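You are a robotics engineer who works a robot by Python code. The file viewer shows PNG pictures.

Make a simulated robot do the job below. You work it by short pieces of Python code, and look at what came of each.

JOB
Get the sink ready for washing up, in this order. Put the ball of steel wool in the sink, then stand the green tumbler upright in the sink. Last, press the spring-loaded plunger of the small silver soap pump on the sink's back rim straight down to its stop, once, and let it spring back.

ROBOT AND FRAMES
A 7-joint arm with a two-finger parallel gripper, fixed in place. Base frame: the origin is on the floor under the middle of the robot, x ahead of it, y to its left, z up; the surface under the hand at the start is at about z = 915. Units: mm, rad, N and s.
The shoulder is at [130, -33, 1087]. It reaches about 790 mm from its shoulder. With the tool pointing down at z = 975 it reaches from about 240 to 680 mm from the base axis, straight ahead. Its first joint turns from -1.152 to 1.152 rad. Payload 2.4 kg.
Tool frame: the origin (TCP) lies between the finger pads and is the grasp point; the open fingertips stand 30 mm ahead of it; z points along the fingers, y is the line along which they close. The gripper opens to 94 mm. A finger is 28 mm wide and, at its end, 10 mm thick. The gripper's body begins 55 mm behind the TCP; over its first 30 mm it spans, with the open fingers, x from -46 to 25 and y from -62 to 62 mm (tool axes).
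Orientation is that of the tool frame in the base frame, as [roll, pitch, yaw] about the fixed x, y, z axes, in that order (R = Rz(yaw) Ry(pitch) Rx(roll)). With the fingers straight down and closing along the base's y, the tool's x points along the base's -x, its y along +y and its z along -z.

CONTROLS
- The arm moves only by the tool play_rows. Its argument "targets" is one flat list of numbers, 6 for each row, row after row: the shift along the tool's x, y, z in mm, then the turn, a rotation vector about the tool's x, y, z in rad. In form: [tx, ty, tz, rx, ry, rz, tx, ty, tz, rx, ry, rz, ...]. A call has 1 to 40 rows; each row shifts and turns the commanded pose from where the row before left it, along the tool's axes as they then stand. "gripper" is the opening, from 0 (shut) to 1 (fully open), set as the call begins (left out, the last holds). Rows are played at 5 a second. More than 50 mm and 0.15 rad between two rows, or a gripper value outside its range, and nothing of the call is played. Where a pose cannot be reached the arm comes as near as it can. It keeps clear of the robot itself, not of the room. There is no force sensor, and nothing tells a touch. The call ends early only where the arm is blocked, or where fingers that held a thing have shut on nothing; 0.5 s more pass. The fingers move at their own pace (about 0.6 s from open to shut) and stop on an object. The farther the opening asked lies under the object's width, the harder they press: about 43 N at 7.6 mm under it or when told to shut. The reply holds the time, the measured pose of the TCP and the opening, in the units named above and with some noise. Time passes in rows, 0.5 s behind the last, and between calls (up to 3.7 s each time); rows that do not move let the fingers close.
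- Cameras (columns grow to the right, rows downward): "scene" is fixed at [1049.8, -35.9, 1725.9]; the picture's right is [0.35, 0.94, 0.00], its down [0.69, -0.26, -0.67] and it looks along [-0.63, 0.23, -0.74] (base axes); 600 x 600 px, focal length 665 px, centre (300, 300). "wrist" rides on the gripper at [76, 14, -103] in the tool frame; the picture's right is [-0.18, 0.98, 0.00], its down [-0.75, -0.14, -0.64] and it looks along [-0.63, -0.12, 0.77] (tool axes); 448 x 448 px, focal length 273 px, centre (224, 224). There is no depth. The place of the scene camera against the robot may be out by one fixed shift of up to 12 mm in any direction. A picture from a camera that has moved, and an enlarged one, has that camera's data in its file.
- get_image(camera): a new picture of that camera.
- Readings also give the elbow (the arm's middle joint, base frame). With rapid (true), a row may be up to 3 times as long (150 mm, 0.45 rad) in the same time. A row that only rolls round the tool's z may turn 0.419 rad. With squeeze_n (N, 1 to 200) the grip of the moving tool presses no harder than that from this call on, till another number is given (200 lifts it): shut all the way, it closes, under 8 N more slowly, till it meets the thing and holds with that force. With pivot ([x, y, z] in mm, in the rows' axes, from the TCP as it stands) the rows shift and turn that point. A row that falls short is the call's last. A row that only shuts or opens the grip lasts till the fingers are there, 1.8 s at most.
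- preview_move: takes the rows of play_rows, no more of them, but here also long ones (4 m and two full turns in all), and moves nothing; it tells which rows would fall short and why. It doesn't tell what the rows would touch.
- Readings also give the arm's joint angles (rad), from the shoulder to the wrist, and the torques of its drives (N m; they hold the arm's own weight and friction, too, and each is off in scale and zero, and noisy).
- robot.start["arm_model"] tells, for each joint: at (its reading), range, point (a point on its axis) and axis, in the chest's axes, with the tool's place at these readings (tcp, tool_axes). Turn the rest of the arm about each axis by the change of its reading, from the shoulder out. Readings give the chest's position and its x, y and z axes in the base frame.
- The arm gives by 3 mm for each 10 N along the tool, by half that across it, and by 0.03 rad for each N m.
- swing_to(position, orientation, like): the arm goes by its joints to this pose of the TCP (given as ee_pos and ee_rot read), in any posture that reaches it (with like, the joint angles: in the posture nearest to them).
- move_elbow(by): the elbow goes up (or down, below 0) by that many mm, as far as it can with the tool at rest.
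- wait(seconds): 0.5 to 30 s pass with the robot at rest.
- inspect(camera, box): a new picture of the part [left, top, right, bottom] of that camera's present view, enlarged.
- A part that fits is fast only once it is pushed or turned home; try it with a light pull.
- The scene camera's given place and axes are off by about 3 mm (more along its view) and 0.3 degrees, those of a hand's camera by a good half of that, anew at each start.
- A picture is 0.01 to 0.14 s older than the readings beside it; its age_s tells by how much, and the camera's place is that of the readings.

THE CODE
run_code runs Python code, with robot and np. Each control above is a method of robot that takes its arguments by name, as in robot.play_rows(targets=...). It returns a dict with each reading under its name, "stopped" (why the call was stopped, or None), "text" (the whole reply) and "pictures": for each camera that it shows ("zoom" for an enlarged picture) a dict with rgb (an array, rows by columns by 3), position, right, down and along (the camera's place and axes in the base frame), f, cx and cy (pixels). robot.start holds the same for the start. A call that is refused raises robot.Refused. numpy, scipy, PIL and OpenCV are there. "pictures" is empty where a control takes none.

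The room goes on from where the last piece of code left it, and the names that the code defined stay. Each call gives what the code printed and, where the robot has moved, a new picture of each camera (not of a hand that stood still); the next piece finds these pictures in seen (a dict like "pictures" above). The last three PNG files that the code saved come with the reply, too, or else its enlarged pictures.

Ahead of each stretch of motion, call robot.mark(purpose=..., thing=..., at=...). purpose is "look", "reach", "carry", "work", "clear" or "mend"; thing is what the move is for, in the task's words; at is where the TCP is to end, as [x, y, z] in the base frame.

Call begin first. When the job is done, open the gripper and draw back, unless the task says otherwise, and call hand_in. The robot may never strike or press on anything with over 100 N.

Request:
begin()

```text
The code runs in /workdir/runs/start0.
clock: 0.0
ee_pos: [421.9, 99.6, 1242.2]
ee_rot: [3.139, 0.003, -3.141]
gripper_width: 94.0
joint angles: [0.248, -0.67, 0.089, 1.459, 0.002, 1.59, 0.422]
joint torques: [0.03, -0.09, -5.21, -3.26, -0.02, -0.02, 0.09]
elbow: [177.2, -11.1, 1410.9]
chest position: [0.4, 0.1, 1120.2]
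chest axes: [[1.0, -0.0002, 0.0], [0.0002, 1.0, 0.0], [0.0, 0.0, 1.0]]
at 0 s; pictures: scene, wrist
```

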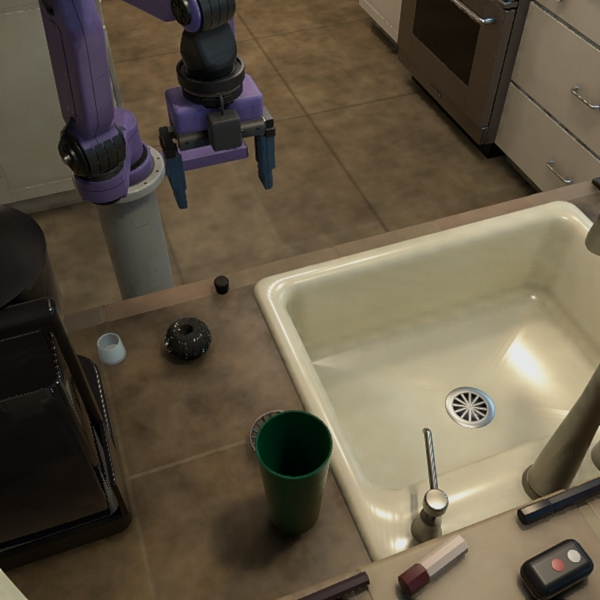

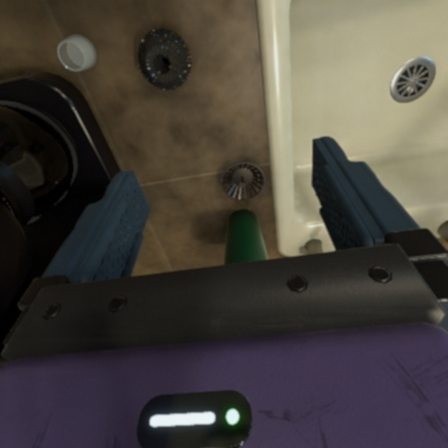

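```python
import json
s=robot.start
print({k:v for k,v in s.items() if k not in('pictures',)})
for k,p in s['pictures'].items():
    print(k,{a:b for a,b in p.items() if a!='rgb'})
from PIL import Image
def save(p,name,sc=1):
    im=Image.fromarray(np.asarray(p['rgb']).astype(np.uint8))
    if sc!=1: im=im.resize((int(im.width*sc),int(im.height*sc)),Image.LANCZOS)
    im.save(name)
z1=robot.inspect(camera='scene',box=[130,280,250,400])['pictures']['zoom']
z2=robot.inspect(camera='scene',box=[210,385,370,545])['pictures']['zoom']
z3=robot.inspect(camera='scene',box=[360,410,510,560])['pictures']['zoom']
print({a:b for a,b in z1.items() if a!='rgb'},z1['rgb'].shape)
```

```text
{'stopped': None, 'text': 'clock: 0.0\nee_pos: [421.9, 99.6, 1242.2]\nee_rot: [3.139, 0.003, -3.141]\ngripper_width: 94.0\njoint angles: [0.248, -0.67, 0.089, 1.459, 0.002, 1.59, 0.422]\njoint torques: [0.03, -0.09, -5.21, -3.26, -0.02, -0.02, 0.09]\nelbow: [177.2, -11.1, 1410.9]\nchest position: [0.4, 0.1, 1120.2]\nchest axes: [[1.0, -0.0002, 0.0], [0.0002, 1.0, 0.0], [0.0, 0.0, 1.0]]', 'clock': 0.0, 'ee_pos': [421.9, 99.6, 1242.2], 'ee_rot': [3.139, 0.003, -3.141], 'gripper_width': 94.0, 'joint angles': [0.248, -0.67, 0.089, 1.459, 0.002, 1.59, 0.422], 'joint torques': [0.03, -0.09, -5.21, -3.26, -0.02, -0.02, 0.09], 'elbow': [177.2, -11.1, 1410.9], 'chest position': [0.4, 0.1, 1120.2], 'chest axes': [[1.0, -0.0002, 0.0], [0.0002, 1.0, 0.0], [0.0, 0.0, 1.0]], 'arm_model': {'at': [0.24714, -0.67003, 0.08954, 1.45822, 0.00122, 1.59069, 0.42289], 'range': [[-1.11701, 1.11701], [-2.25147, 2.25147], [-1.46608, 2.05949], [0.03491, 2.56563], [-2.86234, 2.86234], [-2.00713, 2.00713], [-3.00197, 3.00197]], 'point': [[0.0, 0.0, -113.0], [129.9, -32.8, -33.0], [129.9, -32.8, 0.0], [177.7, -11.3, 287.7], [255.6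, 23.8, 316.1], [422.2, 98.8, 320.3], [422.4, 98.9, 257.3]], 'axis': [[0.0, 0.0, -1.0], [0.0, 0.0, -1.0], [-0.4104, 0.9119, 0.0], [-0.4104, 0.9119, 0.0], [0.9117, 0.4103, 0.023], [-0.4104, 0.9119, 0.0011], [0.0024, 0.0023, -1.0]], 'slides': [False, False, False, False, False, False, False], 'tcp': [422.7, 99.2, 122.3], 'tool_axes': [[-1.0, 0.0, -0.0024], [0.0, 1.0, 0.0023], [0.0024, 0.0023, -1.0]]}}
scene {'position': array([1049.8,  -35.9, 1725.9]), 'right': array([0.3481, 0.9375, 0.    ]), 'down': array([ 0.6933, -0.2574, -0.6731]), 'along': array([-0.631 ,  0.2343, -0.7395]), 'f': 665.4, 'cx': 300.0, 'cy': 300.0, 'age_s': 0.025}
wrist {'position': array([ 346.4,  111.9, 1344.1]), 'right': array([0.1826, 0.9832, 0.0013]), 'down': array([ 0.7525, -0.1406,  0.6433]), 'along': array([ 0.6327, -0.1165, -0.7655]), 'f': 273.2, 'cx': 224.0, 'cy': 224.0, 'age_s': 0.03}
{'position': array([1049.8,  -35.9, 1725.9]), 'right': array([0.3481, 0.9375, 0.    ]), 'down': array([ 0.6933, -0.2574, -0.6731]), 'along': array([-0.631 ,  0.2343, -0.7395]), 'f': 3327.1, 'cx': 850.0, 'cy': 100.0, 'age_s': 0.025} (600, 600, 3)
at 0 s; pictures: 002_zoom.png, 003_zoom.png, 004_zoom.png
```

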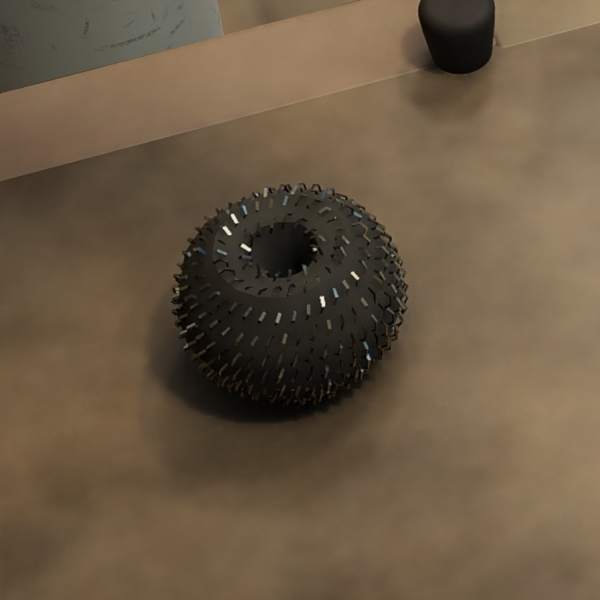

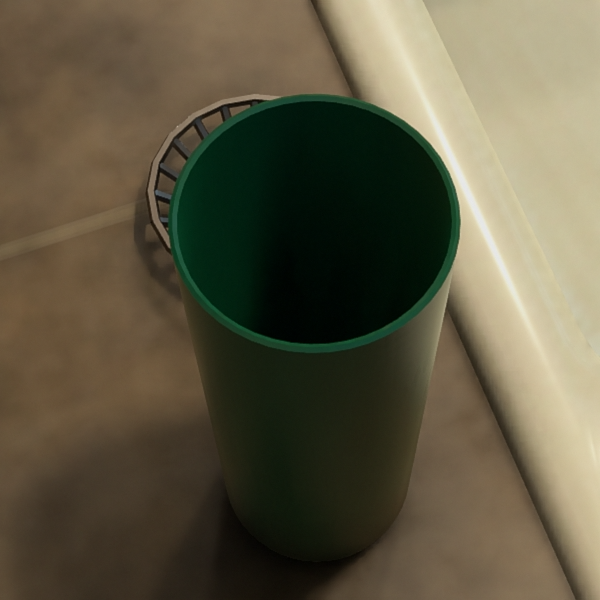

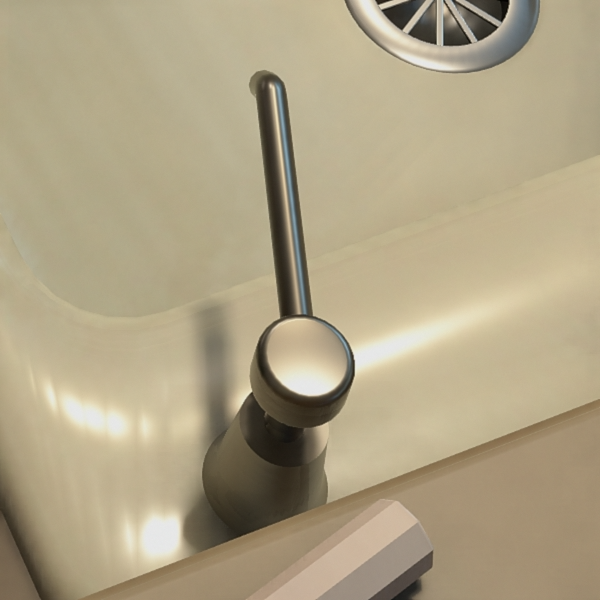

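```python
S0=s['pictures']['scene'];W0=s['pictures']['wrist']
w1=robot.inspect(camera='wrist',box=[40,0,210,170])['pictures']['zoom']
w2=robot.inspect(camera='wrist',box=[190,140,340,290])['pictures']['zoom']
w3=robot.inspect(camera='wrist',box=[248,0,448,200])['pictures']['zoom']
for p in (w1,w2,w3): print({a:b for a,b in p.items() if a!='rgb'},p['rgb'].shape)
```

```text
{'position': array([ 346.4,  111.9, 1344.1]), 'right': array([0.1826, 0.9832, 0.0013]), 'down': array([ 0.7525, -0.1406,  0.6433]), 'along': array([ 0.6327, -0.1165, -0.7655]), 'f': 719.9, 'cx': 484.9, 'cy': 590.3, 'age_s': 0.03} (448, 448, 3)
{'position': array([ 346.4,  111.9, 1344.1]), 'right': array([0.1826, 0.9832, 0.0013]), 'down': array([ 0.7525, -0.1406,  0.6433]), 'along': array([ 0.6327, -0.1165, -0.7655]), 'f': 815.9, 'cx': 101.5, 'cy': 250.9, 'age_s': 0.03} (448, 448, 3)
{'position': array([ 346.4,  111.9, 1344.1]), 'right': array([0.1826, 0.9832, 0.0013]), 'down': array([ 0.7525, -0.1406,  0.6433]), 'along': array([ 0.6327, -0.1165, -0.7655]), 'f': 611.9, 'cx': -53.8, 'cy': 501.8, 'age_s': 0.03} (448, 448, 3)
at 0 s; pictures: 005_zoom.png, 006_zoom.png, 007_zoom.png
```

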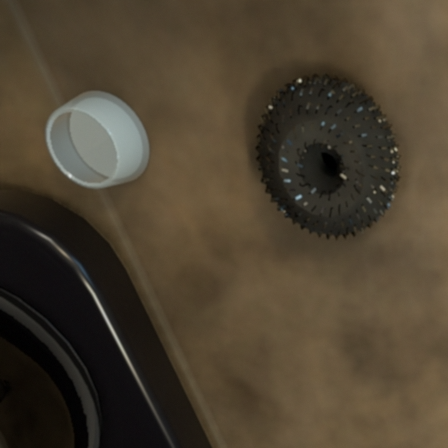

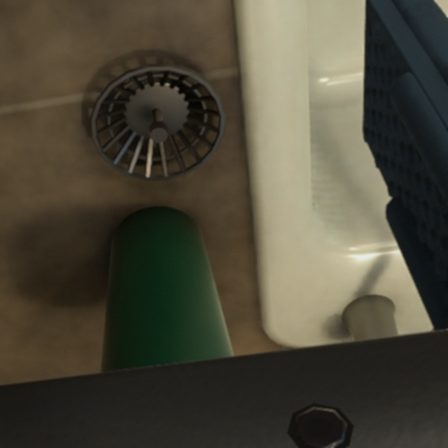

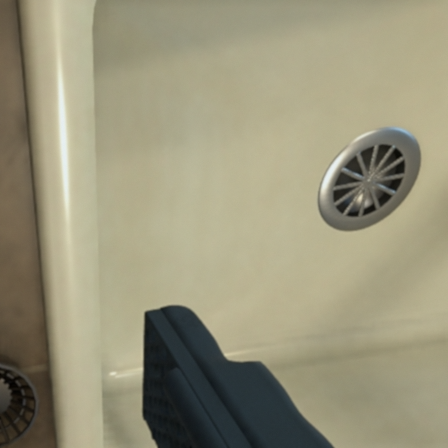

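```python
z4=robot.inspect(camera='scene',box=[240,180,600,540])['pictures']['zoom']
z5=robot.inspect(camera='scene',box=[420,360,520,460])['pictures']['zoom']
z6=robot.inspect(camera='scene',box=[350,350,600,600])['pictures']['zoom']
```

```text
at 0 s; pictures: 008_zoom.png, 009_zoom.png, 010_zoom.png
```

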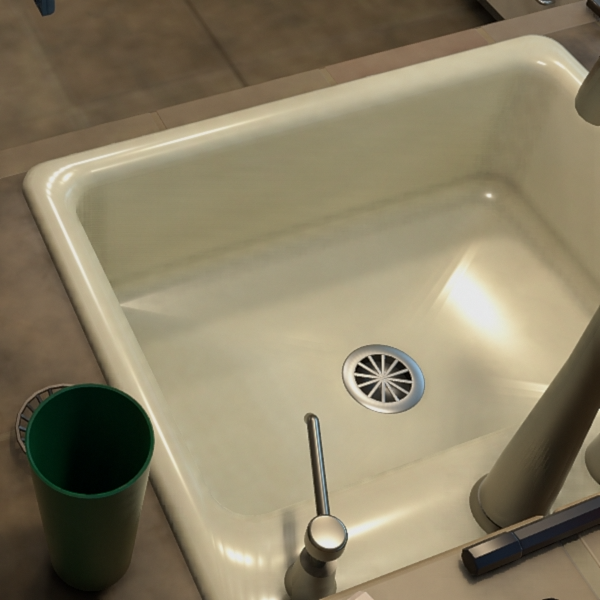

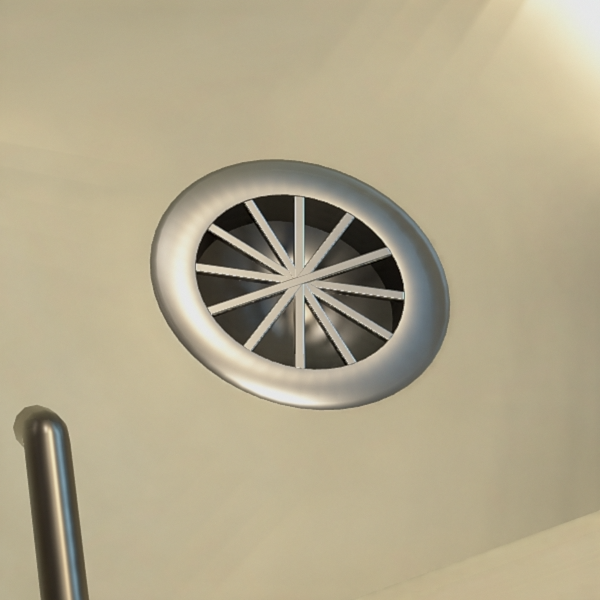

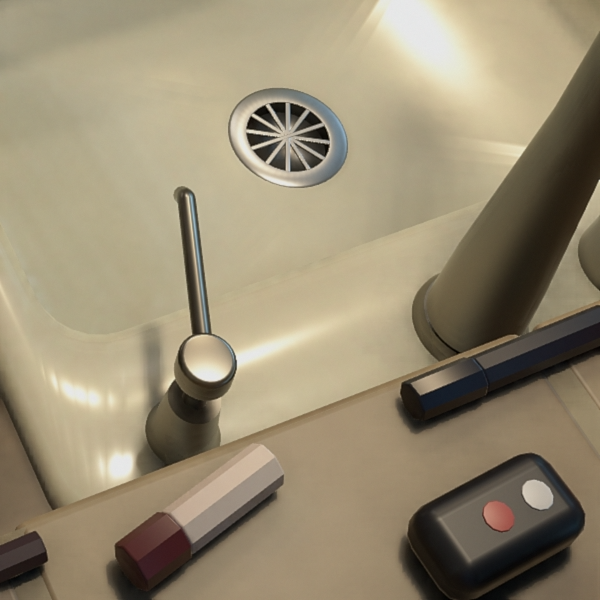

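```python
np.set_printoptions(precision=1,suppress=True)
def ray(p,u,v):
    d=np.array(p['along'])+np.array(p['right'])*(u-p['cx'])/p['f']+np.array(p['down'])*(v-p['cy'])/p['f']
    return np.array(p['position'],float),d/np.linalg.norm(d)
def onz(p,u,v,z):
    o,d=ray(p,u,v); return o+d*(z-o[2])/d[2]
def tri(*obs):
    A=np.zeros((3,3));b=np.zeros(3);rs=[ray(*o) for o in obs]
    for o,d in rs:
        M=np.eye(3)-np.outer(d,d);A+=M;b+=M@o
    x=np.linalg.solve(A,b)
    return x,[ (np.eye(3)-np.outer(d,d))@(o-x) for o,d in rs]
def proj(p,X):
    X=np.array(X,float)-p['position']
    z=X@p['along']
    return np.stack([p['cx']+p['f']*(X@p['right'])/z,p['cy']+p['f']*(X@p['down'])/z],-1)
print('drain',tri((z5,300,280),(w3,369,179.5)))
print('wool hole',tri((z1,281,249),(w1,323,170)))
print('wool ctr',tri((z1,291,295),(w1,328,156)))
print('cap top',tri((S0,109,342),(w1,81,146)))
print('tumbler base',onz(z2,316,485,915), onz(w2,157,245,915))
print('pump base',tri((z3,264,478),(w2,369,318)))
for nm,uv in dict(c1=(256,287),c2=(565,201),c3=(375,560),c4=(330,465)).items(): print(nm,onz(S0,*uv,915))
for uv in [(257,0),(262,80),(270,170),(279,250)]: print(onz(W0,*uv,915))
```

```text
drain (array([546.8, 466.7, 735. ]), [array([-0.2,  2.5,  1.4]), array([ 0.2, -2.5, -1.4])])
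wool hole (array([397. ,  26.3, 963.9]), [array([-0.1, -0.4,  0.1]), array([ 0.1,  0.4, -0.1])])
wool ctr (array([395.1,  26.1, 940.1]), [array([ 0.1,  0.3, -0. ]), array([-0.1, -0.3,  0. ])])
cap top (array([368.4, -85.9, 949.9]), [array([-0.3, -0.6,  0.3]), array([ 0.3,  0.6, -0.3])])
tumbler base [701.6  85.6 915. ] [702.8  84.8 915. ]
pump base (array([783.6, 226.2, 932. ]), [array([0.1, 1.7, 0.5]), array([-0.1, -1.7, -0.5])])
c1 [304.5 162.1 915. ]
c2 [294.5 783.4 915. ]
c3 [790.3 157.7 915. ]
c4 [653.1 154.4 915. ]
[358.9 150.9 915. ]
[448.  148.6 915. ]
[593.9 148.8 915. ]
[798.1 153.4 915. ]
at 0 s; pictures: none, as the robot has not moved
```

```python
import cv2
g1=robot.inspect(camera='scene',box=[145,85,295,235])['pictures']['zoom']
def draw(p,pts,name,col=(255,0,0),sc=1,r=2):
    im=np.ascontiguousarray(np.asarray(p['rgb']).astype(np.uint8))
    if sc!=1: im=cv2.resize(im,None,fx=sc,fy=sc,interpolation=cv2.INTER_CUBIC)
    else: im=im.copy()
    for q in proj(p,pts).reshape(-1,2):
        if np.all(np.abs(q)<5000): cv2.circle(im,(int(round(q[0]*sc-.5)),int(round(q[1]*sc-.5))),r,col,-1)
    Image.fromarray(im).save(name)
pts=[[421.9+dx,99.6+dy,1212.2] for dx in(-7,7) for dy in (-57,-47,47,57)]
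draw(g1,pts,'a.png',sc=2)
t1=robot.inspect(camera='scene',box=[245,398,345,498])['pictures']['zoom']
t2=robot.inspect(camera='scene',box=[245,455,345,555])['pictures']['zoom']
def gam(p,g=0.55): 
    q=dict(p);q['rgb']=(255*(np.asarray(p['rgb'])/255.)**g).astype(np.uint8);return q
save(gam(t1),'t1.png',1.5);save(gam(t2),'t2.png',1.5)
```

```text
at 0 s; pictures: a.png, t1.png, t2.png
```

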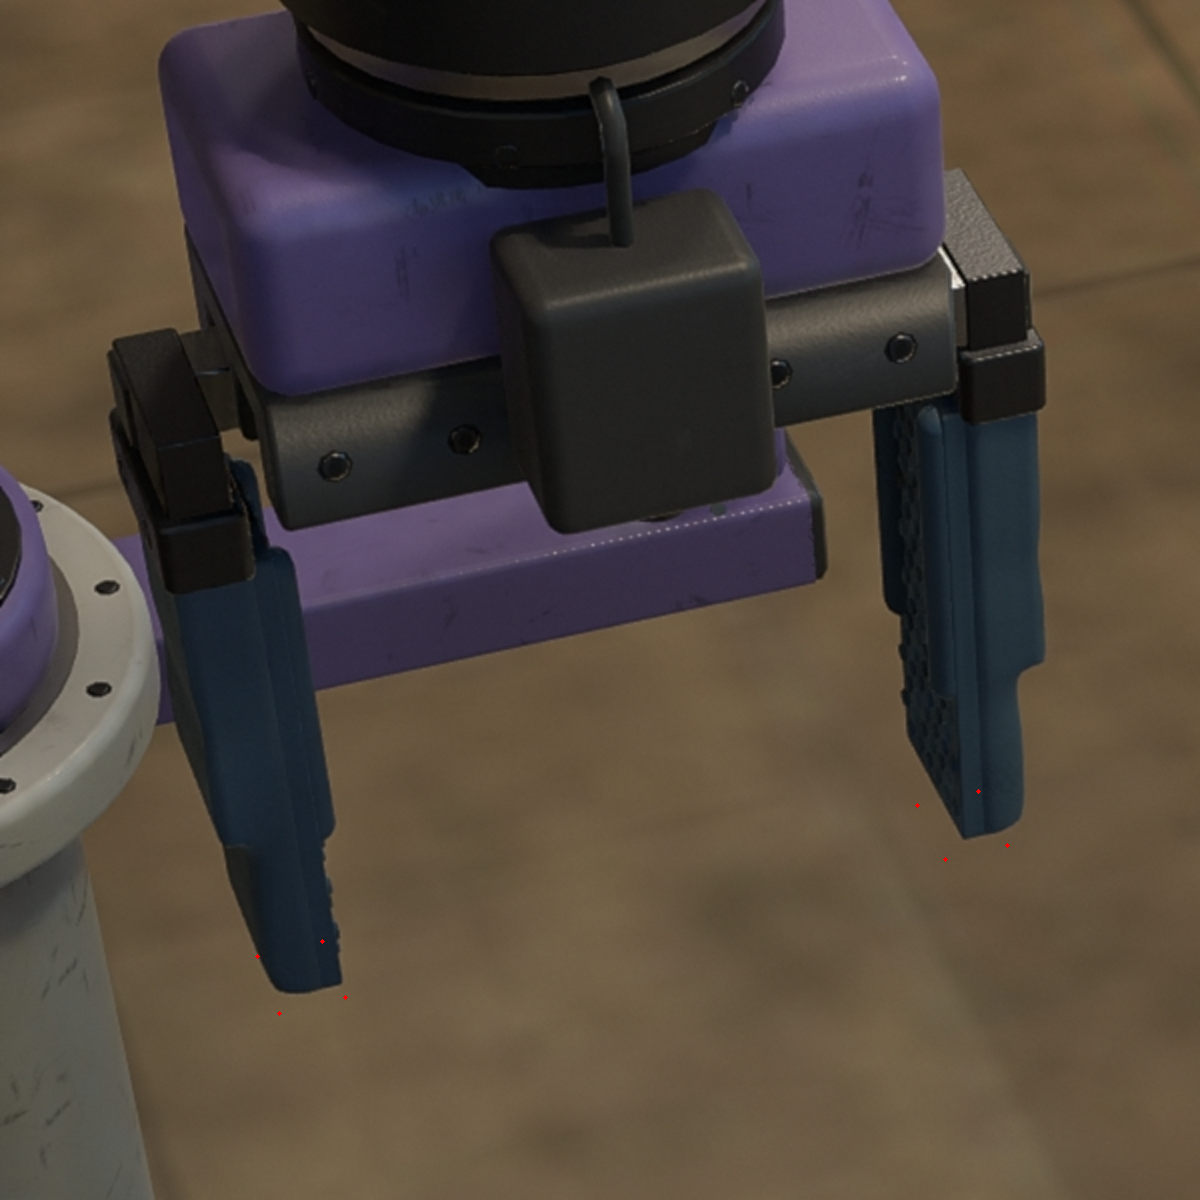

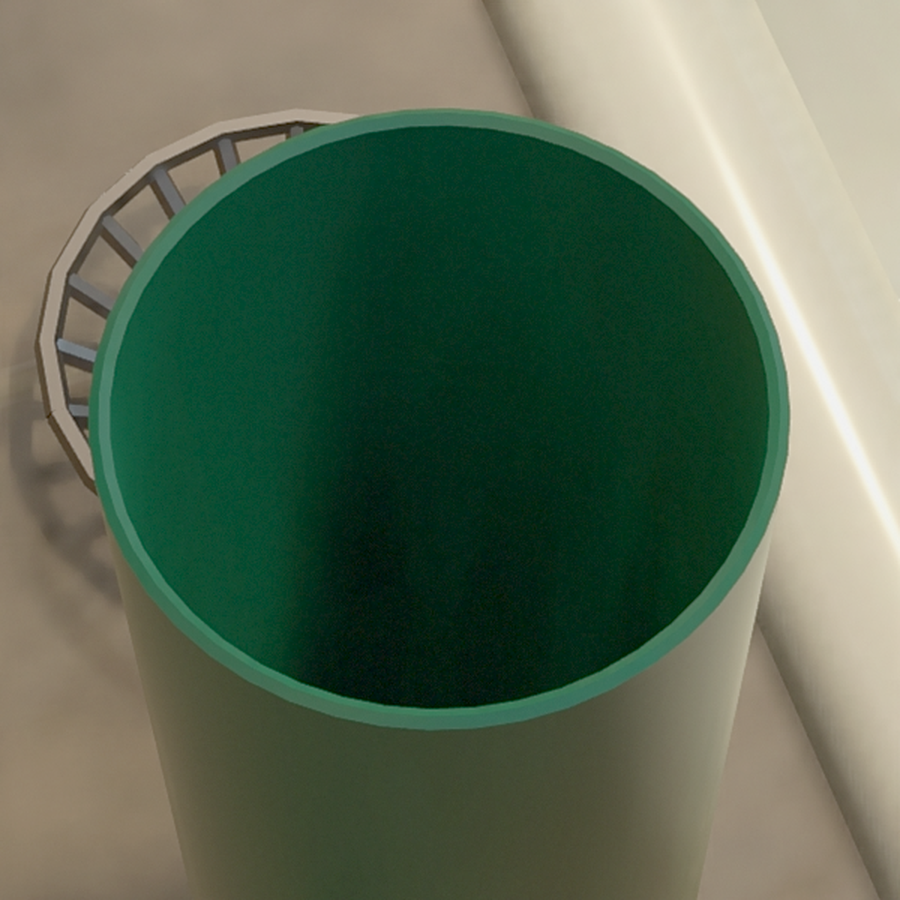

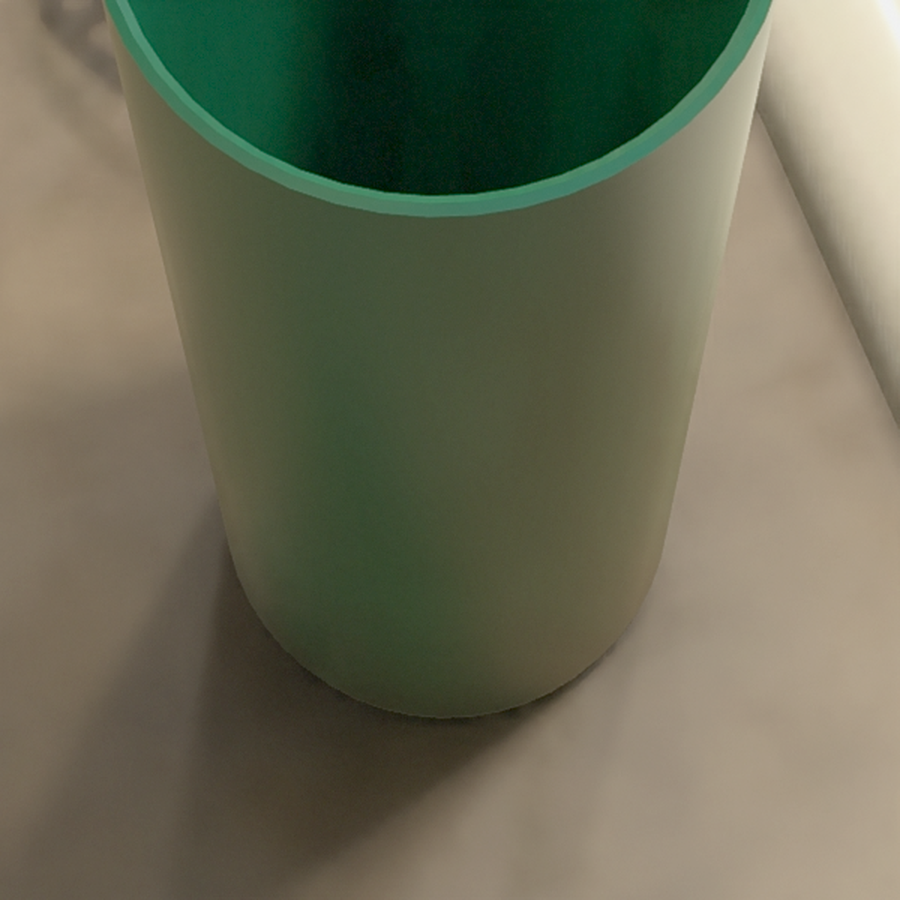

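```python
from scipy.optimize import least_squares
from scipy.spatial.transform import Rotation as Rot, Slerp
def shifted(p,d):
    q=dict(p);q['position']=np.array(p['position'])+d;return q
def circfit(p,uv,z):
    P=np.array([onz(p,u,v,z)[:2] for u,v in uv])
    r=least_squares(lambda x:np.hypot(*(P-x[:2]).T)-x[2],[*P.mean(0),30]);return r.x,np.abs(r.fun).max()
rim=np.array([(440,108),(90,420),(790,410),(440,730),(200,185),(680,185),(190,640),(690,636)])/1.5
base=np.array([(445,718),(300,665),(590,667),(240,585),(652,585),(370,704),(520,706)])/1.5
for d in (np.zeros(3),6.8*S0['down']):
    print('shift',d)
    print('base',circfit(shifted(t2,d),base,915))
    for z in (1050,1060,1070,1080,1090): print(z,circfit(shifted(t1,d),rim,z))
    print('drain',tri((shifted(z5,d),300,280),(w3,369,179.5)))
    print('wool hole',tri((shifted(z1,d),281,249),(w1,323,170)))
    print('wool ctr',tri((shifted(z1,d),291,295),(w1,328,156)))
    print('pump base',tri((shifted(z3,d),264,478),(w2,369,318)))
print('wool dia',236/3327.1*((np.array([396,26,938])-S0['position'])@S0['along']))
print(circfit(w2,[(157,206),(125,218),(190,217),(113,235),(200,232)],915))
```

```text
shift [0. 0. 0.]
base (array([697.1,  87.8,  31.5]), np.float64(0.11903621764232852))
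1050 (array([678.8,  94.3,  45. ]), np.float64(0.516098605194756))
1060 (array([684.3,  92.4,  44.3]), np.float64(0.5084628803291622))
1070 (array([689.8,  90.4,  43.6]), np.float64(0.5008271564005042))
1080 (array([695.3,  88.5,  43. ]), np.float64(0.4931914320334698))
1090 (array([700.8,  86.6,  42.3]), np.float64(0.48555570829162065))
drain (array([546.8, 466.7, 735. ]), [array([-0.2,  2.5,  1.4]), array([ 0.2, -2.5, -1.4])])
wool hole (array([397. ,  26.3, 963.9]), [array([-0.1, -0.4,  0.1]), array([ 0.1,  0.4, -0.1])])
wool ctr (array([395.1,  26.1, 940.1]), [array([ 0.1,  0.3, -0. ]), array([-0.1, -0.3,  0. ])])
pump base (array([783.6, 226.2, 932. ]), [array([0.1, 1.7, 0.5]), array([-0.1, -1.7, -0.5])])
shift [ 4.7 -1.8 -4.6]
base (array([703.8,  85.3,  31.4]), np.float64(0.11836432448419387))
1050 (array([686.1,  91.7,  44.7]), np.float64(0.5126036724432197))
1060 (array([691.6,  89.7,  44. ]), np.float64(0.5049679481400133))
1070 (array([697.1,  87.8,  43.3]), np.float64(0.497332224193741))
1080 (array([702.5,  85.9,  42.7]), np.float64(0.48969650028028866))
1090 (array([708.,  84.,  42.]), np.float64(0.48206077618192467))
drain (array([549.2, 469. , 727.1]), [array([-0.1,  0.7,  0.4]), array([ 0.1, -0.7, -0.4])])
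wool hole (array([398.2,  24.7, 955.3]), [array([-0.1, -0.2,  0. ]), array([ 0.1,  0.2, -0. ])])
wool ctr (array([396.2,  24.4, 931.3]), [array([ 0.2,  0.5, -0.1]), array([-0.2, -0.5,  0.1])])
pump base (array([788.1, 226. , 927.2]), [array([0. , 0.3, 0.1]), array([-0. , -0.3, -0.1])])
wool dia 71.6209049081783
(array([699.9,  84.9,  30.1]), np.float64(0.25505722628435024))
at 0 s; pictures: none, as the robot has not moved
```

```python
dS=6.8*S0['down']
S=shifted(S0,dS)
print('faucet base',onz(S,546,482,927))
for z in (1000,1050,1100,1150,1200,1250): print(z,'head',onz(S,586,240,z),onz(S,600,250,z),'column',onz(S,600,365,z))
Z3=shifted(z3,dS)
for z in (980,990,1000,1010,1020,1030): print(z,'pump top',onz(Z3,307,356,z),'spout',onz(Z3,268,80,z))
print('pump base',circfit(Z3,[(203,470),(207,500),(222,522),(210,447),(327,480),(325,500)],927))
Z4=shifted(z4,dS)
for uv in [(80,185),(78,215),(120,310),(180,450),(235,515),(400,465),(300,120),(520,62)]: print('rim in',uv,onz(Z4,*uv,922))
for uv in [(125,295),(300,230),(490,178),(580,285)]: print('floor',uv,onz(Z4,*uv,740))
f1=robot.inspect(camera='scene',box=[500,165,600,265])['pictures']['zoom']
f2=robot.inspect(camera='scene',box=[380,465,480,565])['pictures']['zoom']
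save(gam(f1,.7),'t1.png',1);save(gam(f2,.7),'t2.png',1.5);save(gam(W0,.6),'t3.png',2)
```

```text
faucet base [785.6 401.4 927. ]
1000 head [ 476.6  664.2 1000. ] [ 503.6  670.5 1000. ] column [ 690.5  528.3 1000. ]
1050 head [ 516.6  615.5 1050. ] [ 541.8  621.4 1050. ] column [ 715.8  489.1 1050. ]
1100 head [ 556.7  566.9 1100. ] [ 580.   572.3 1100. ] column [ 741.   449.9 1100. ]
1150 head [ 596.7  518.2 1150. ] [ 618.2  523.2 1150. ] column [ 766.2  410.6 1150. ]
1200 head [ 636.8  469.6 1200. ] [ 656.4  474.1 1200. ] column [ 791.5  371.4 1200. ]
1250 head [ 676.9  420.9 1250. ] [ 694.5  425.1 1250. ] column [ 816.7  332.2 1250. ]
980 pump top [777.  238.1 980. ] spout [689.3 271.3 980. ]
990 pump top [780.8 234.4 990. ] spout [694.2 267.1 990. ]
1000 pump top [ 784.5  230.7 1000. ] spout [ 699.1  262.9 1000. ]
1010 pump top [ 788.3  227.  1010. ] spout [ 704.1  258.8 1010. ]
1020 pump top [ 792.   223.2 1020. ] spout [ 709.   254.6 1020. ]
1030 pump top [ 795.8  219.5 1030. ] spout [ 713.9  250.4 1030. ]
pump base (array([789.2, 226. ,  19. ]), np.float64(0.33721393493611984))
rim in (80, 185) [346.8 204.1 922. ]
rim in (78, 215) [383.4 188.9 922. ]
rim in (120, 310) [503.3 186.1 922. ]
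rim in (180, 450) [651.3 181.1 922. ]
rim in (235, 515) [718.1 198.8 922. ]
rim in (400, 465) [725.  340.9 922. ]
rim in (300, 120) [339.3 450.5 922. ]
rim in (520, 62) [340.9 719.8 922. ]
floor (125, 295) [360.5 249.7 740. ]
floor (300, 230) [342.9 475.7 740. ]
floor (490, 178) [348.6 731.4 740. ]
floor (580, 285) [524.6 731.9 740. ]
at 0 s; pictures: t1.png, t2.png, t3.png
```

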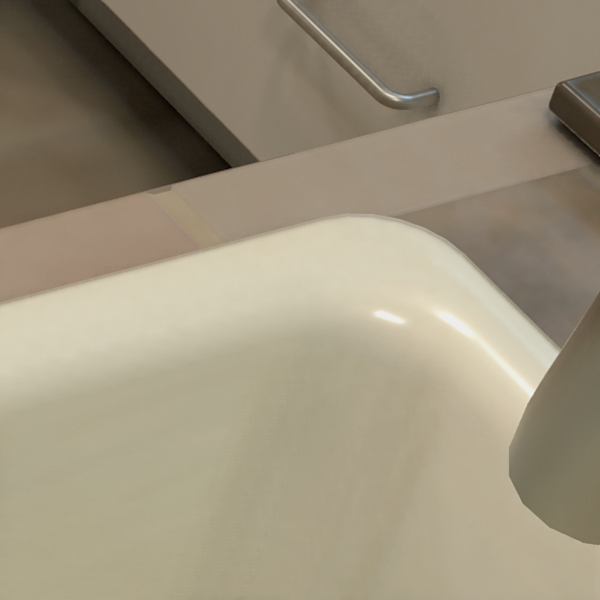

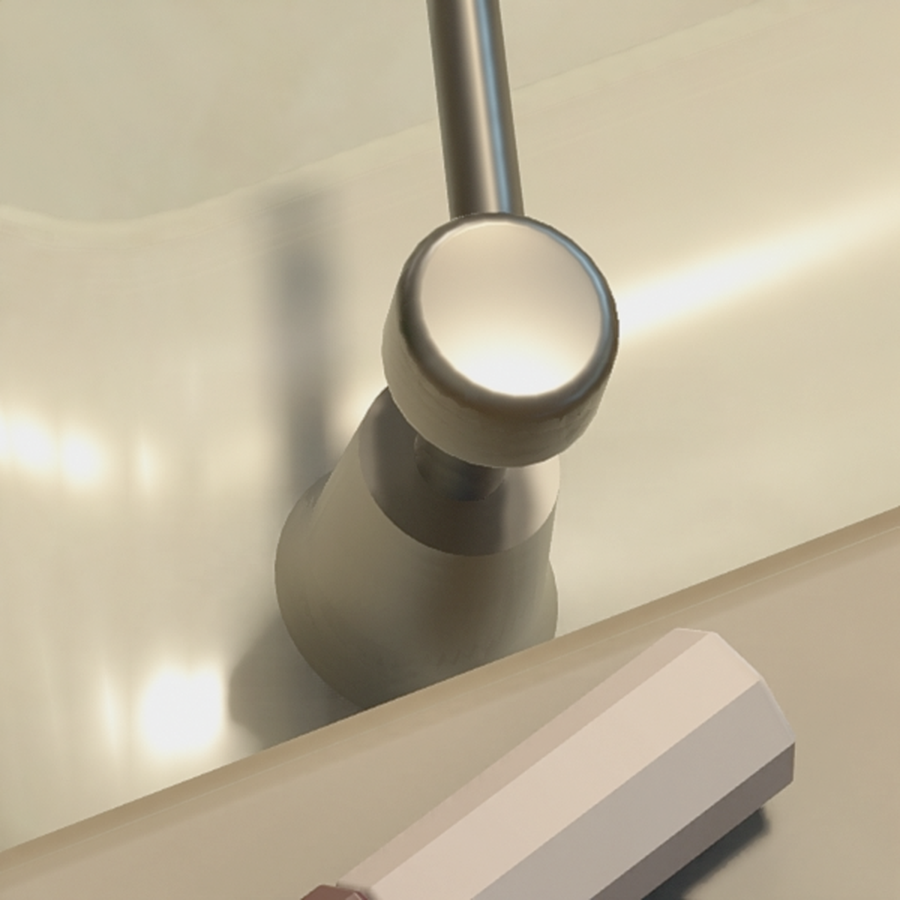

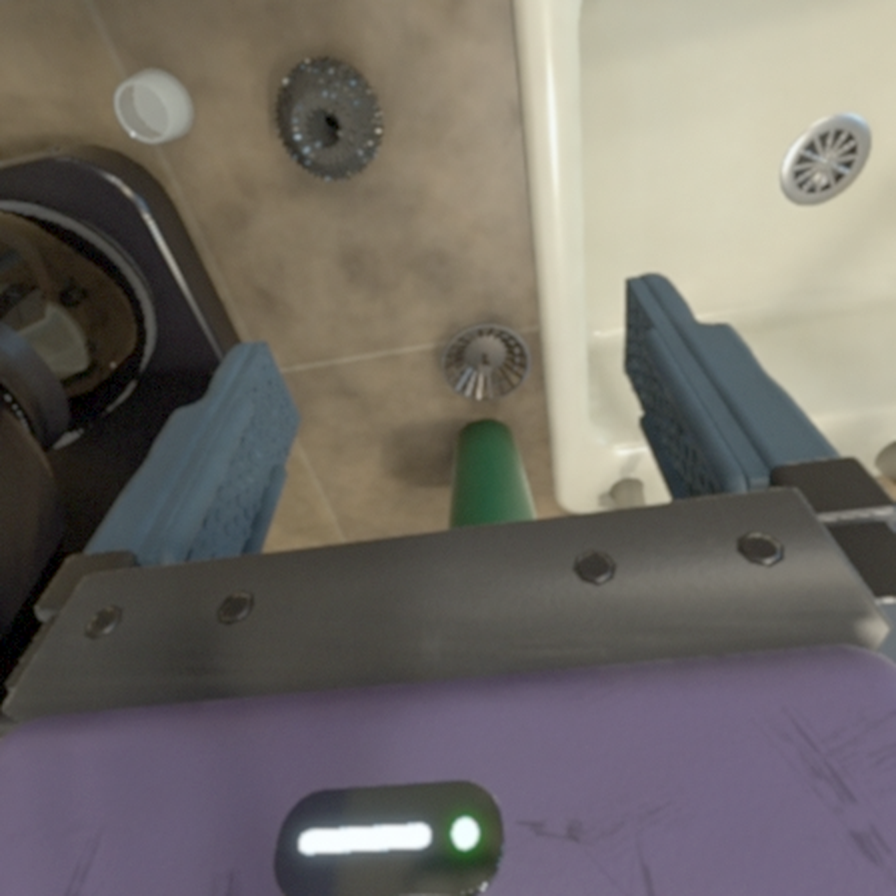

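```python
AM=s['arm_model'];CH=np.array([0,0,1120.])
def fk(q):
    T=np.eye(4);P=[];A=[]
    for i in range(7):
        p=np.array(AM['point'][i]);a=np.array(AM['axis'][i]);a=a/np.linalg.norm(a)
        P.append(T[:3,:3]@p+T[:3,3]+CH);A.append(T[:3,:3]@a)
        R=Rot.from_rotvec(a*(q[i]-AM['at'][i])).as_matrix();M=np.eye(4);M[:3,:3]=R;M[:3,3]=p-R@p;T=T@M
    return T[:3,:3]@np.array(AM['tcp'])+T[:3,3]+CH,np.array(P),np.array(A)
RD=np.diag([-1.,1,-1])
def ori(yaw=0,tilt=0):
    return Rot.from_euler('z',yaw,degrees=True)*Rot.from_euler('y',-tilt,degrees=True)*Rot.from_matrix(RD)
cmd=[np.array(s['ee_pos'],float),Rot.from_euler('xyz',s['ee_rot'])]
def plan(wps,start=None,v=40,w=0.11,acc=14,blend=50,vend=None):
    st=start or cmd
    P=np.array([st[0]]+[np.array(x[0],float) for x in wps]);R0=st[1]
    V=np.array([np.zeros(3)]+[(x[1]*R0.inv()).as_rotvec() for x in wps])*(v/w)
    X=np.hstack([P,V]);pts=[X[0]]
    for i in range(1,len(X)-1):
        a,b,c=X[i-1],X[i],X[i+1];la,lc=np.linalg.norm(b-a),np.linalg.norm(c-b)
        bl=wps[i-1][2] if len(wps[i-1])>2 else blend
        p0=b+(a-b)*min(bl/la,.5 if i>1 else .9);p2=b+(c-b)*min(bl/lc,.5 if i<len(X)-2 else .9)
        pts+= [(1-t)**2*p0+2*t*(1-t)*b+t*t*p2 for t in np.linspace(0,1,30)]
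    pts.append(X[-1]);pts=np.array(pts);d=np.diff(pts,axis=0)
    L=np.r_[0,np.cumsum(np.maximum(np.linalg.norm(d[:,:3],axis=1),np.linalg.norm(d[:,3:],axis=1))+1e-9)]
    dec=vend or acc
    for n in range(1,200):
        k=np.arange(n);stp=np.minimum(v,np.minimum(acc*(k+.6),dec*(n-k-.4)))
        if stp.sum()>=L[-1]:break
    ss=np.cumsum(stp)*L[-1]/stp.sum()
    Y=np.array([np.interp(ss,L,pts[:,j]) for j in range(6)]).T
    poses=[(y[:3],Rot.from_rotvec(y[3:]*w/v)*R0) for y in Y]
    rows=[];p,R=st
    for p2,R2 in poses:
        rows+=list(R.inv().apply(p2-p))+list((R.inv()*R2).as_rotvec());p,R=p2,R2
    return [float(x) for x in rows],poses
log=[]
def show(r):
    log.append(r)
    Rm=Rot.from_euler('xyz',r['ee_rot'])
    print('t',r['clock'],'stopped',r['stopped'],'pos',r['ee_pos'],'err',np.array(r['ee_pos'])-cmd[0],'roterr(mrad)',1000*(Rm*cmd[1].inv()).as_rotvec(),'grip',r['gripper_width'])
    print('   q',r['joint angles'],'tau',r['joint torques'],'elbow',r['elbow'])
def go(wps,gripper=None,squeeze=None,**k):
    rows,poses=plan(wps,**k);kw={}
    if gripper is not None: kw['gripper']=gripper
    if squeeze is not None: kw['squeeze_n']=squeeze
    r=robot.play_rows(targets=rows,**kw)
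    cmd[0],cmd[1]=poses[-1];show(r)
    if r['stopped']: print(r['text'])
    return r
def grip(g,squeeze=None,n=1):
    kw={} if squeeze is None else dict(squeeze_n=squeeze)
    r=robot.play_rows(targets=[0.]*6*n,gripper=g,**kw);show(r);return r
def prev(poses,start=None):
    p,R=start or cmd;rows=[]
    for x in poses:
        p2,R2=np.array(x[0],float),x[1]
        rows+=list(R.inv().apply(p2-p))+list((R.inv()*R2).as_rotvec());p,R=p2,R2
    print(robot.preview_move(targets=[float(x) for x in rows])['text'])
prev([([396,25,1030],ori()),([396,25,951],ori()),([396,25,1020],ori()),([480,385,1020],ori(15)),([480,385,770],ori(15)),([480,370,1020],ori(15)),
 ([600,130,1150],ori(7,20)),([680,82,1140],ori(7,20)),([707,86,1067],ori(7,20)),([707,86,1125],ori(7,20)),([570,290,1125],ori(20,20)),([570,290,885],ori(20,20)),([545,280,1000],ori(20,20)),([700,215,1085],ori(16,48)),([778,223,1075],ori(16,48)),([778,223,1020],ori(16,48))])
for x in (815,825,835): 
    o,d=ray(shifted(f2,dS),400/1.5,697/1.5);print('ledge',o+d*(x-o[0])/d[0])
print('strainer',onz(w2,158,122,930))
```

```text
every row is in reach
ledge [815.  203.8 968.5]
ledge [825.  193.7 999.9]
ledge [ 835.   183.7 1031.3]
strainer [597.8  99.4 930. ]
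at 0 s; pictures: scene, wrist
```

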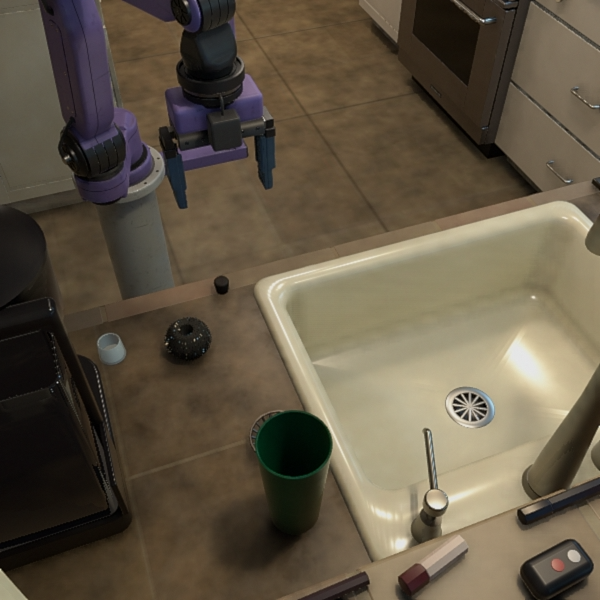

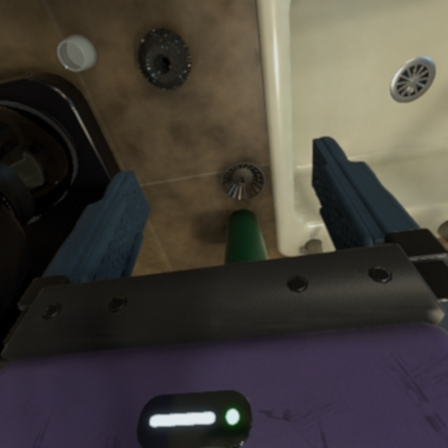

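```python
print(onz(S,103,370,930),onz(S,131,520,930))
robot.mark(purpose='reach',thing='ball of steel wool',at=[396,25,951])
r=go([([396,25,1090],ori()),([396,25,1025],ori())])
```

```text
[ 408.9 -106.3  930. ] [ 651.3 -110.8  930. ]
t 2.3 stopped None pos [397.2, 24.1, 1026.0] err [ 1.2 -0.9  1. ] roterr(mrad) [ 2.6 -3.   0.6] grip 94.0
   q [0.428, -0.71, 0.192, 2.192, 0.002, 0.754, 0.281] tau [-0.53, -0.14, -5.26, -2.86, -0.09, 0.02, 0.11] elbow [201.0, -32.1, 1398.9]
at 2 s; pictures: scene, wrist
```

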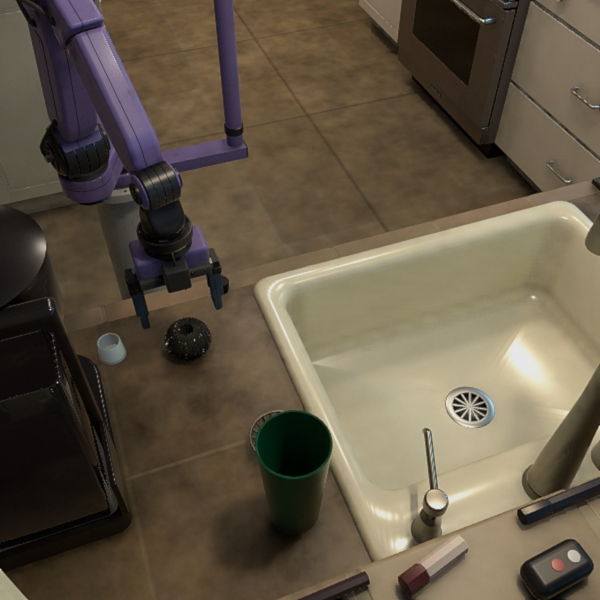

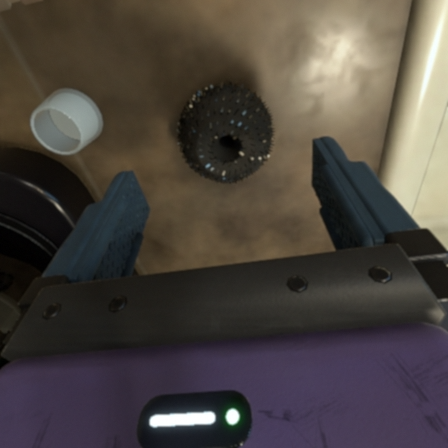

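```python
W1=seen['wrist']
w4=robot.inspect(camera='wrist',box=[165,72,285,192])['pictures']['zoom']
w5=robot.inspect(camera='wrist',box=[20,75,120,175])['pictures']['zoom']
print('wool ctr',tri((W1,225.5,132.5),(w1,328,156),(shifted(z1,dS),291,295)))
print('wool ctr',tri((W1,225.5,132.5),(w1,328,156)))
print('cap top',tri((W1,55.5,130),(w1,81,146)),tri((W1,55.5,130),(S,109,342)))
th=np.linspace(0,2*np.pi,40)
def circ(c,r): return np.array([[c[0]+r*np.cos(t),c[1]+r*np.sin(t),c[2]] for t in th])
draw(gam(w4),circ([396,25,933],35),'a.png',sc=1.5)
save(w5,'t1.png')
```

```text
wool ctr (array([396.6,  25.1, 932. ]), [array([0.4, 1.3, 0.1]), array([-0.6, -1. ,  0.2]), array([ 0.2, -0.2, -0.2])])
wool ctr (array([394.9,  26.1, 938.5]), [array([-0.4,  0.6, -0.2]), array([ 0.4, -0.6,  0.2])])
cap top (array([369.9, -89.5, 939.5]), [array([ 0.6,  0.7, -0.3]), array([-0.6, -0.7,  0.3])]) (array([369.7, -88. , 941.4]), [array([ 0.3,  0.5, -0.3]), array([-0.3, -0.5,  0.3])])
at 2 s; pictures: a.png, t1.png
```

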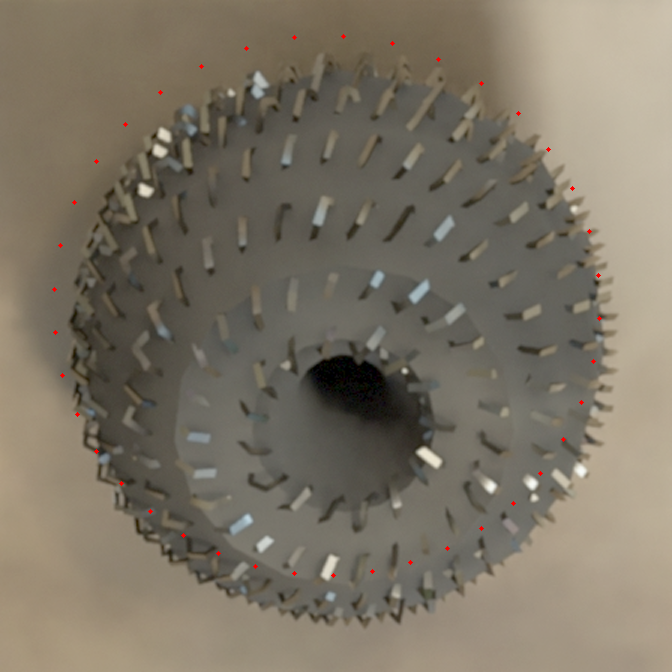

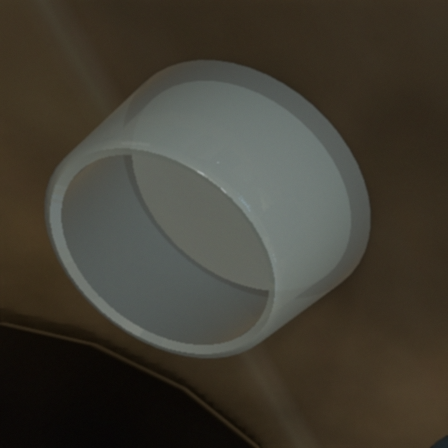

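```python
r=go([([396.5,25.5,951],ori())],acc=12)
r=grip(0,squeeze=20)
```

```text
t 3.6 stopped None pos [397.2, 24.5, 951.2] err [ 0.7 -1.   0.2] roterr(mrad) [ 2.6 -3.   0.6] grip 94.0
   q [0.424, -0.705, 0.408, 2.262, 0.003, 0.468, 0.278] tau [0.12, -0.07, -5.42, -1.27, -0.03, -0.09, 0.09] elbow [256.6, -16.5, 1377.1]
t 6.0 stopped None pos [397.2, 24.5, 951.1] err [ 0.7 -1.   0.1] roterr(mrad) [ 2.6 -4.   0.6] grip 65.5
   q [0.424, -0.705, 0.408, 2.262, 0.003, 0.468, 0.278] tau [-0.05, -0.03, -5.78, -1.72, -0.01, 0.0, 0.09] elbow [256.6, -16.5, 1377.1]
at 6 s; pictures: scene, wrist
```

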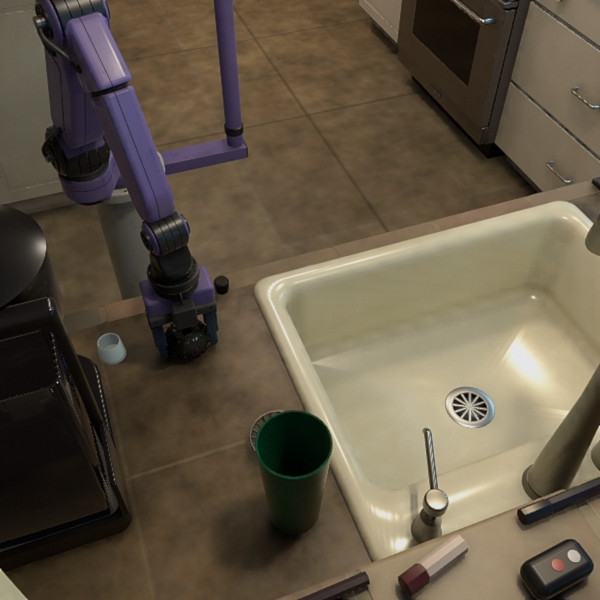

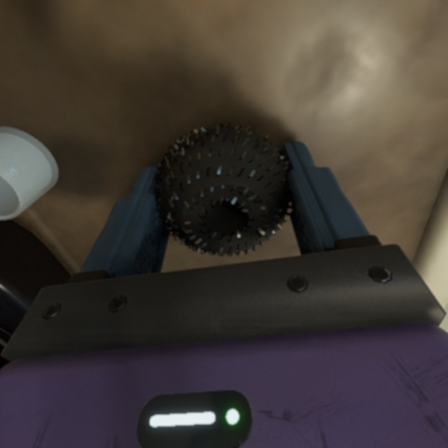

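```python
Rm=Rot.from_euler('xyz',s['ee_rot'])
CAM=dict(pos=Rm.inv().apply(W0['position']-np.array(s['ee_pos'])),**{k:Rm.inv().apply(W0[k]) for k in('right','down','along')})
def wcam(p,R): return dict(position=np.array(p)+R.apply(CAM['pos']),f=273.2,cx=224,cy=224,**{k:R.apply(CAM[k]) for k in('right','down','along')})
Wg=seen['wrist']
for xy,yw in (((480,385),0),((480,385),15),((470,430),15),((460,420),20),((510,380),0)):
    for z in (900,860,830): print(xy,yw,z,proj(wcam([*xy,z],ori(yw)),[549,469,727]))
print(proj(S,[[470,400,745],[560,300,740],[560,300,900]]))
prev([([396,25,1015],ori()),([470,400,1015],ori(15)),([470,400,765],ori(15))])
zw=robot.inspect(camera='scene',box=[135,275,235,375])['pictures']['zoom']
save(gam(zw),'t1.png',1.5)
```

```text
(480, 385) 0 900 [314.4 151.7]
(480, 385) 0 860 [324.9 170. ]
(480, 385) 0 830 [334.5 186.7]
(480, 385) 15 900 [295.2 170.7]
(480, 385) 15 860 [303.  190.1]
(480, 385) 15 830 [310.1 207.7]
(470, 430) 15 900 [254.3 175.7]
(470, 430) 15 860 [257.5 195.3]
(470, 430) 15 830 [260.5 213.1]
(460, 420) 20 900 [254.3 186.2]
(460, 420) 20 860 [257.4 206.4]
(460, 420) 20 830 [260.2 224.5]
(510, 380) 0 900 [320.3 123.3]
(510, 380) 0 860 [332.3 139.4]
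(510, 380) 0 830 [343.6 154.5]
[[415.3 377.7]
 [386.  437.5]
 [396.2 382. ]]
every row is in reach
at 6 s; pictures: scene, wrist, t1.png
```

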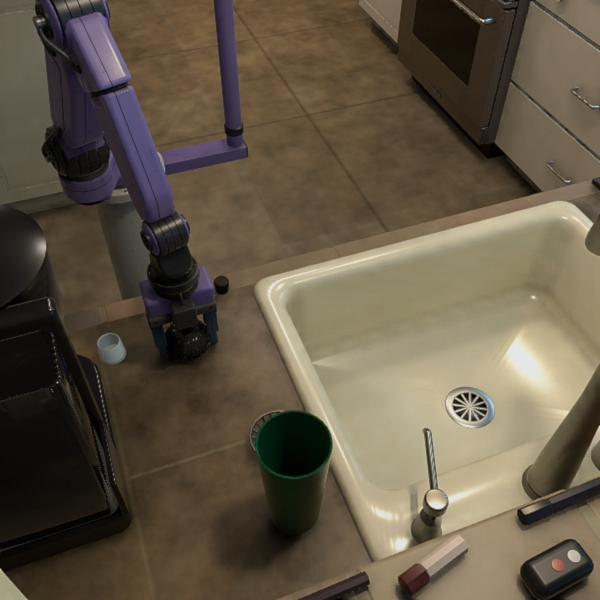

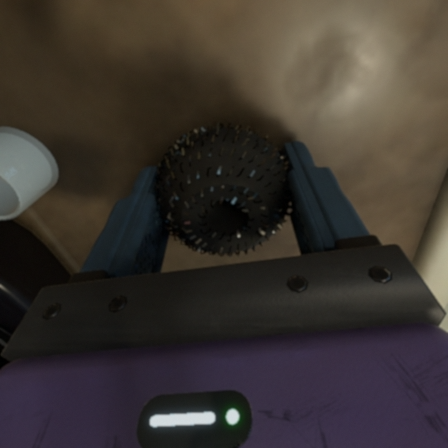

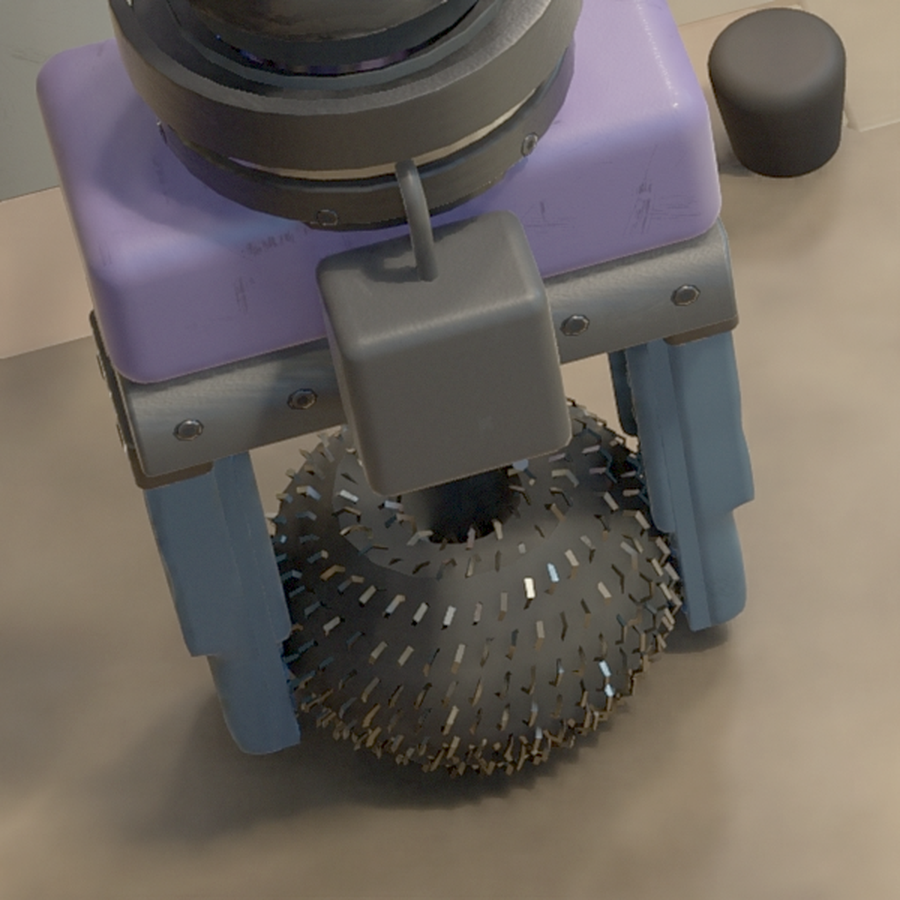

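```python
robot.mark(purpose='carry',thing='ball of steel wool',at=[500,390,766])
r=go([([398,30,1020],ori(),50),([500,390,1020],ori(),110),([500,390,845],ori())])
```

```text
t 9.9 stopped None pos [500.4, 388.1, 845.3] err [ 0.4 -1.9  0.3] roterr(mrad) [-2.6 -2.   0.4] grip 65.5
   q [-0.276, -0.483, 1.246, 0.99, -0.003, 0.906, 0.761] tau [-0.18, 0.46, -10.88, -3.2, -0.01, 0.08, 0.03] elbow [335.5, 234.2, 1187.0]
at 10 s; pictures: scene, wrist
```

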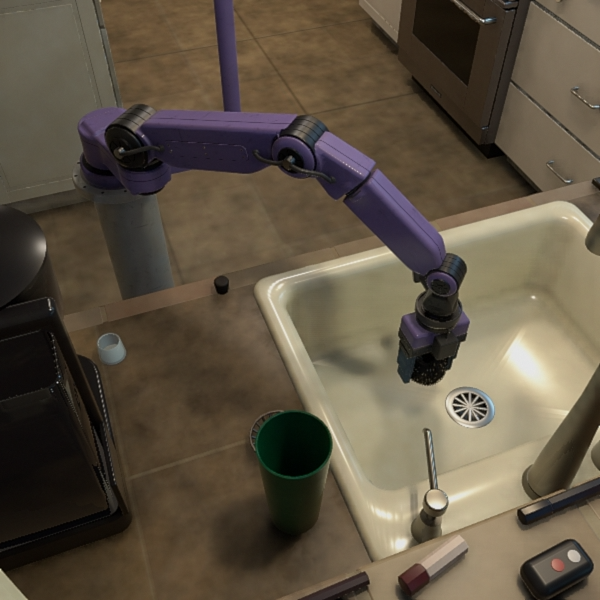

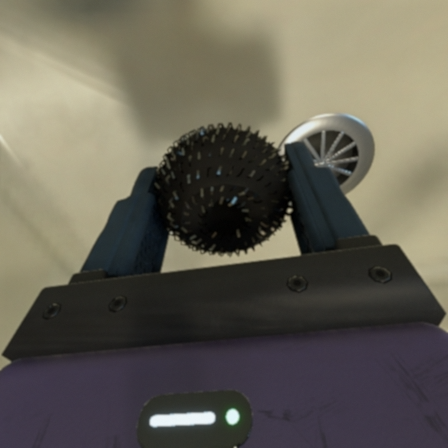

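```python
W2=seen['wrist']
w6=robot.inspect(camera='wrist',box=[275,105,385,215])['pictures']['zoom']
zs=robot.inspect(camera='scene',box=[385,295,485,395])['pictures']['zoom']
print(tri((W2,322,162),(w3,369,179.5)),tri((W2,322,162),(shifted(z5,dS),300,280)),sep='\n')
P=np.array(r['ee_pos'])
draw(gam(shifted(zs,dS)),[P+[dx,dy,-30] for dx in(-14,14) for dy in (-43.5,-34,34,43.5)],'a.png',sc=1.5)
draw(gam(shifted(zw,dS)),[np.array([397.2,24.5,951.1])+[dx,dy,-30] for dx in(-14,14) for dy in (-43.5,-34,34,43.5)],'b.png',sc=1.5)
save(w6,'t1.png',2)
```

```text
(array([548.5, 466.7, 730. ]), [array([0.3, 0.2, 0.2]), array([-0.3, -0.2, -0.2])])
(array([549.8, 468.1, 728.9]), [array([-0.1, -0.7, -0.3]), array([0.1, 0.7, 0.3])])
at 10 s; pictures: a.png, b.png, t1.png
```

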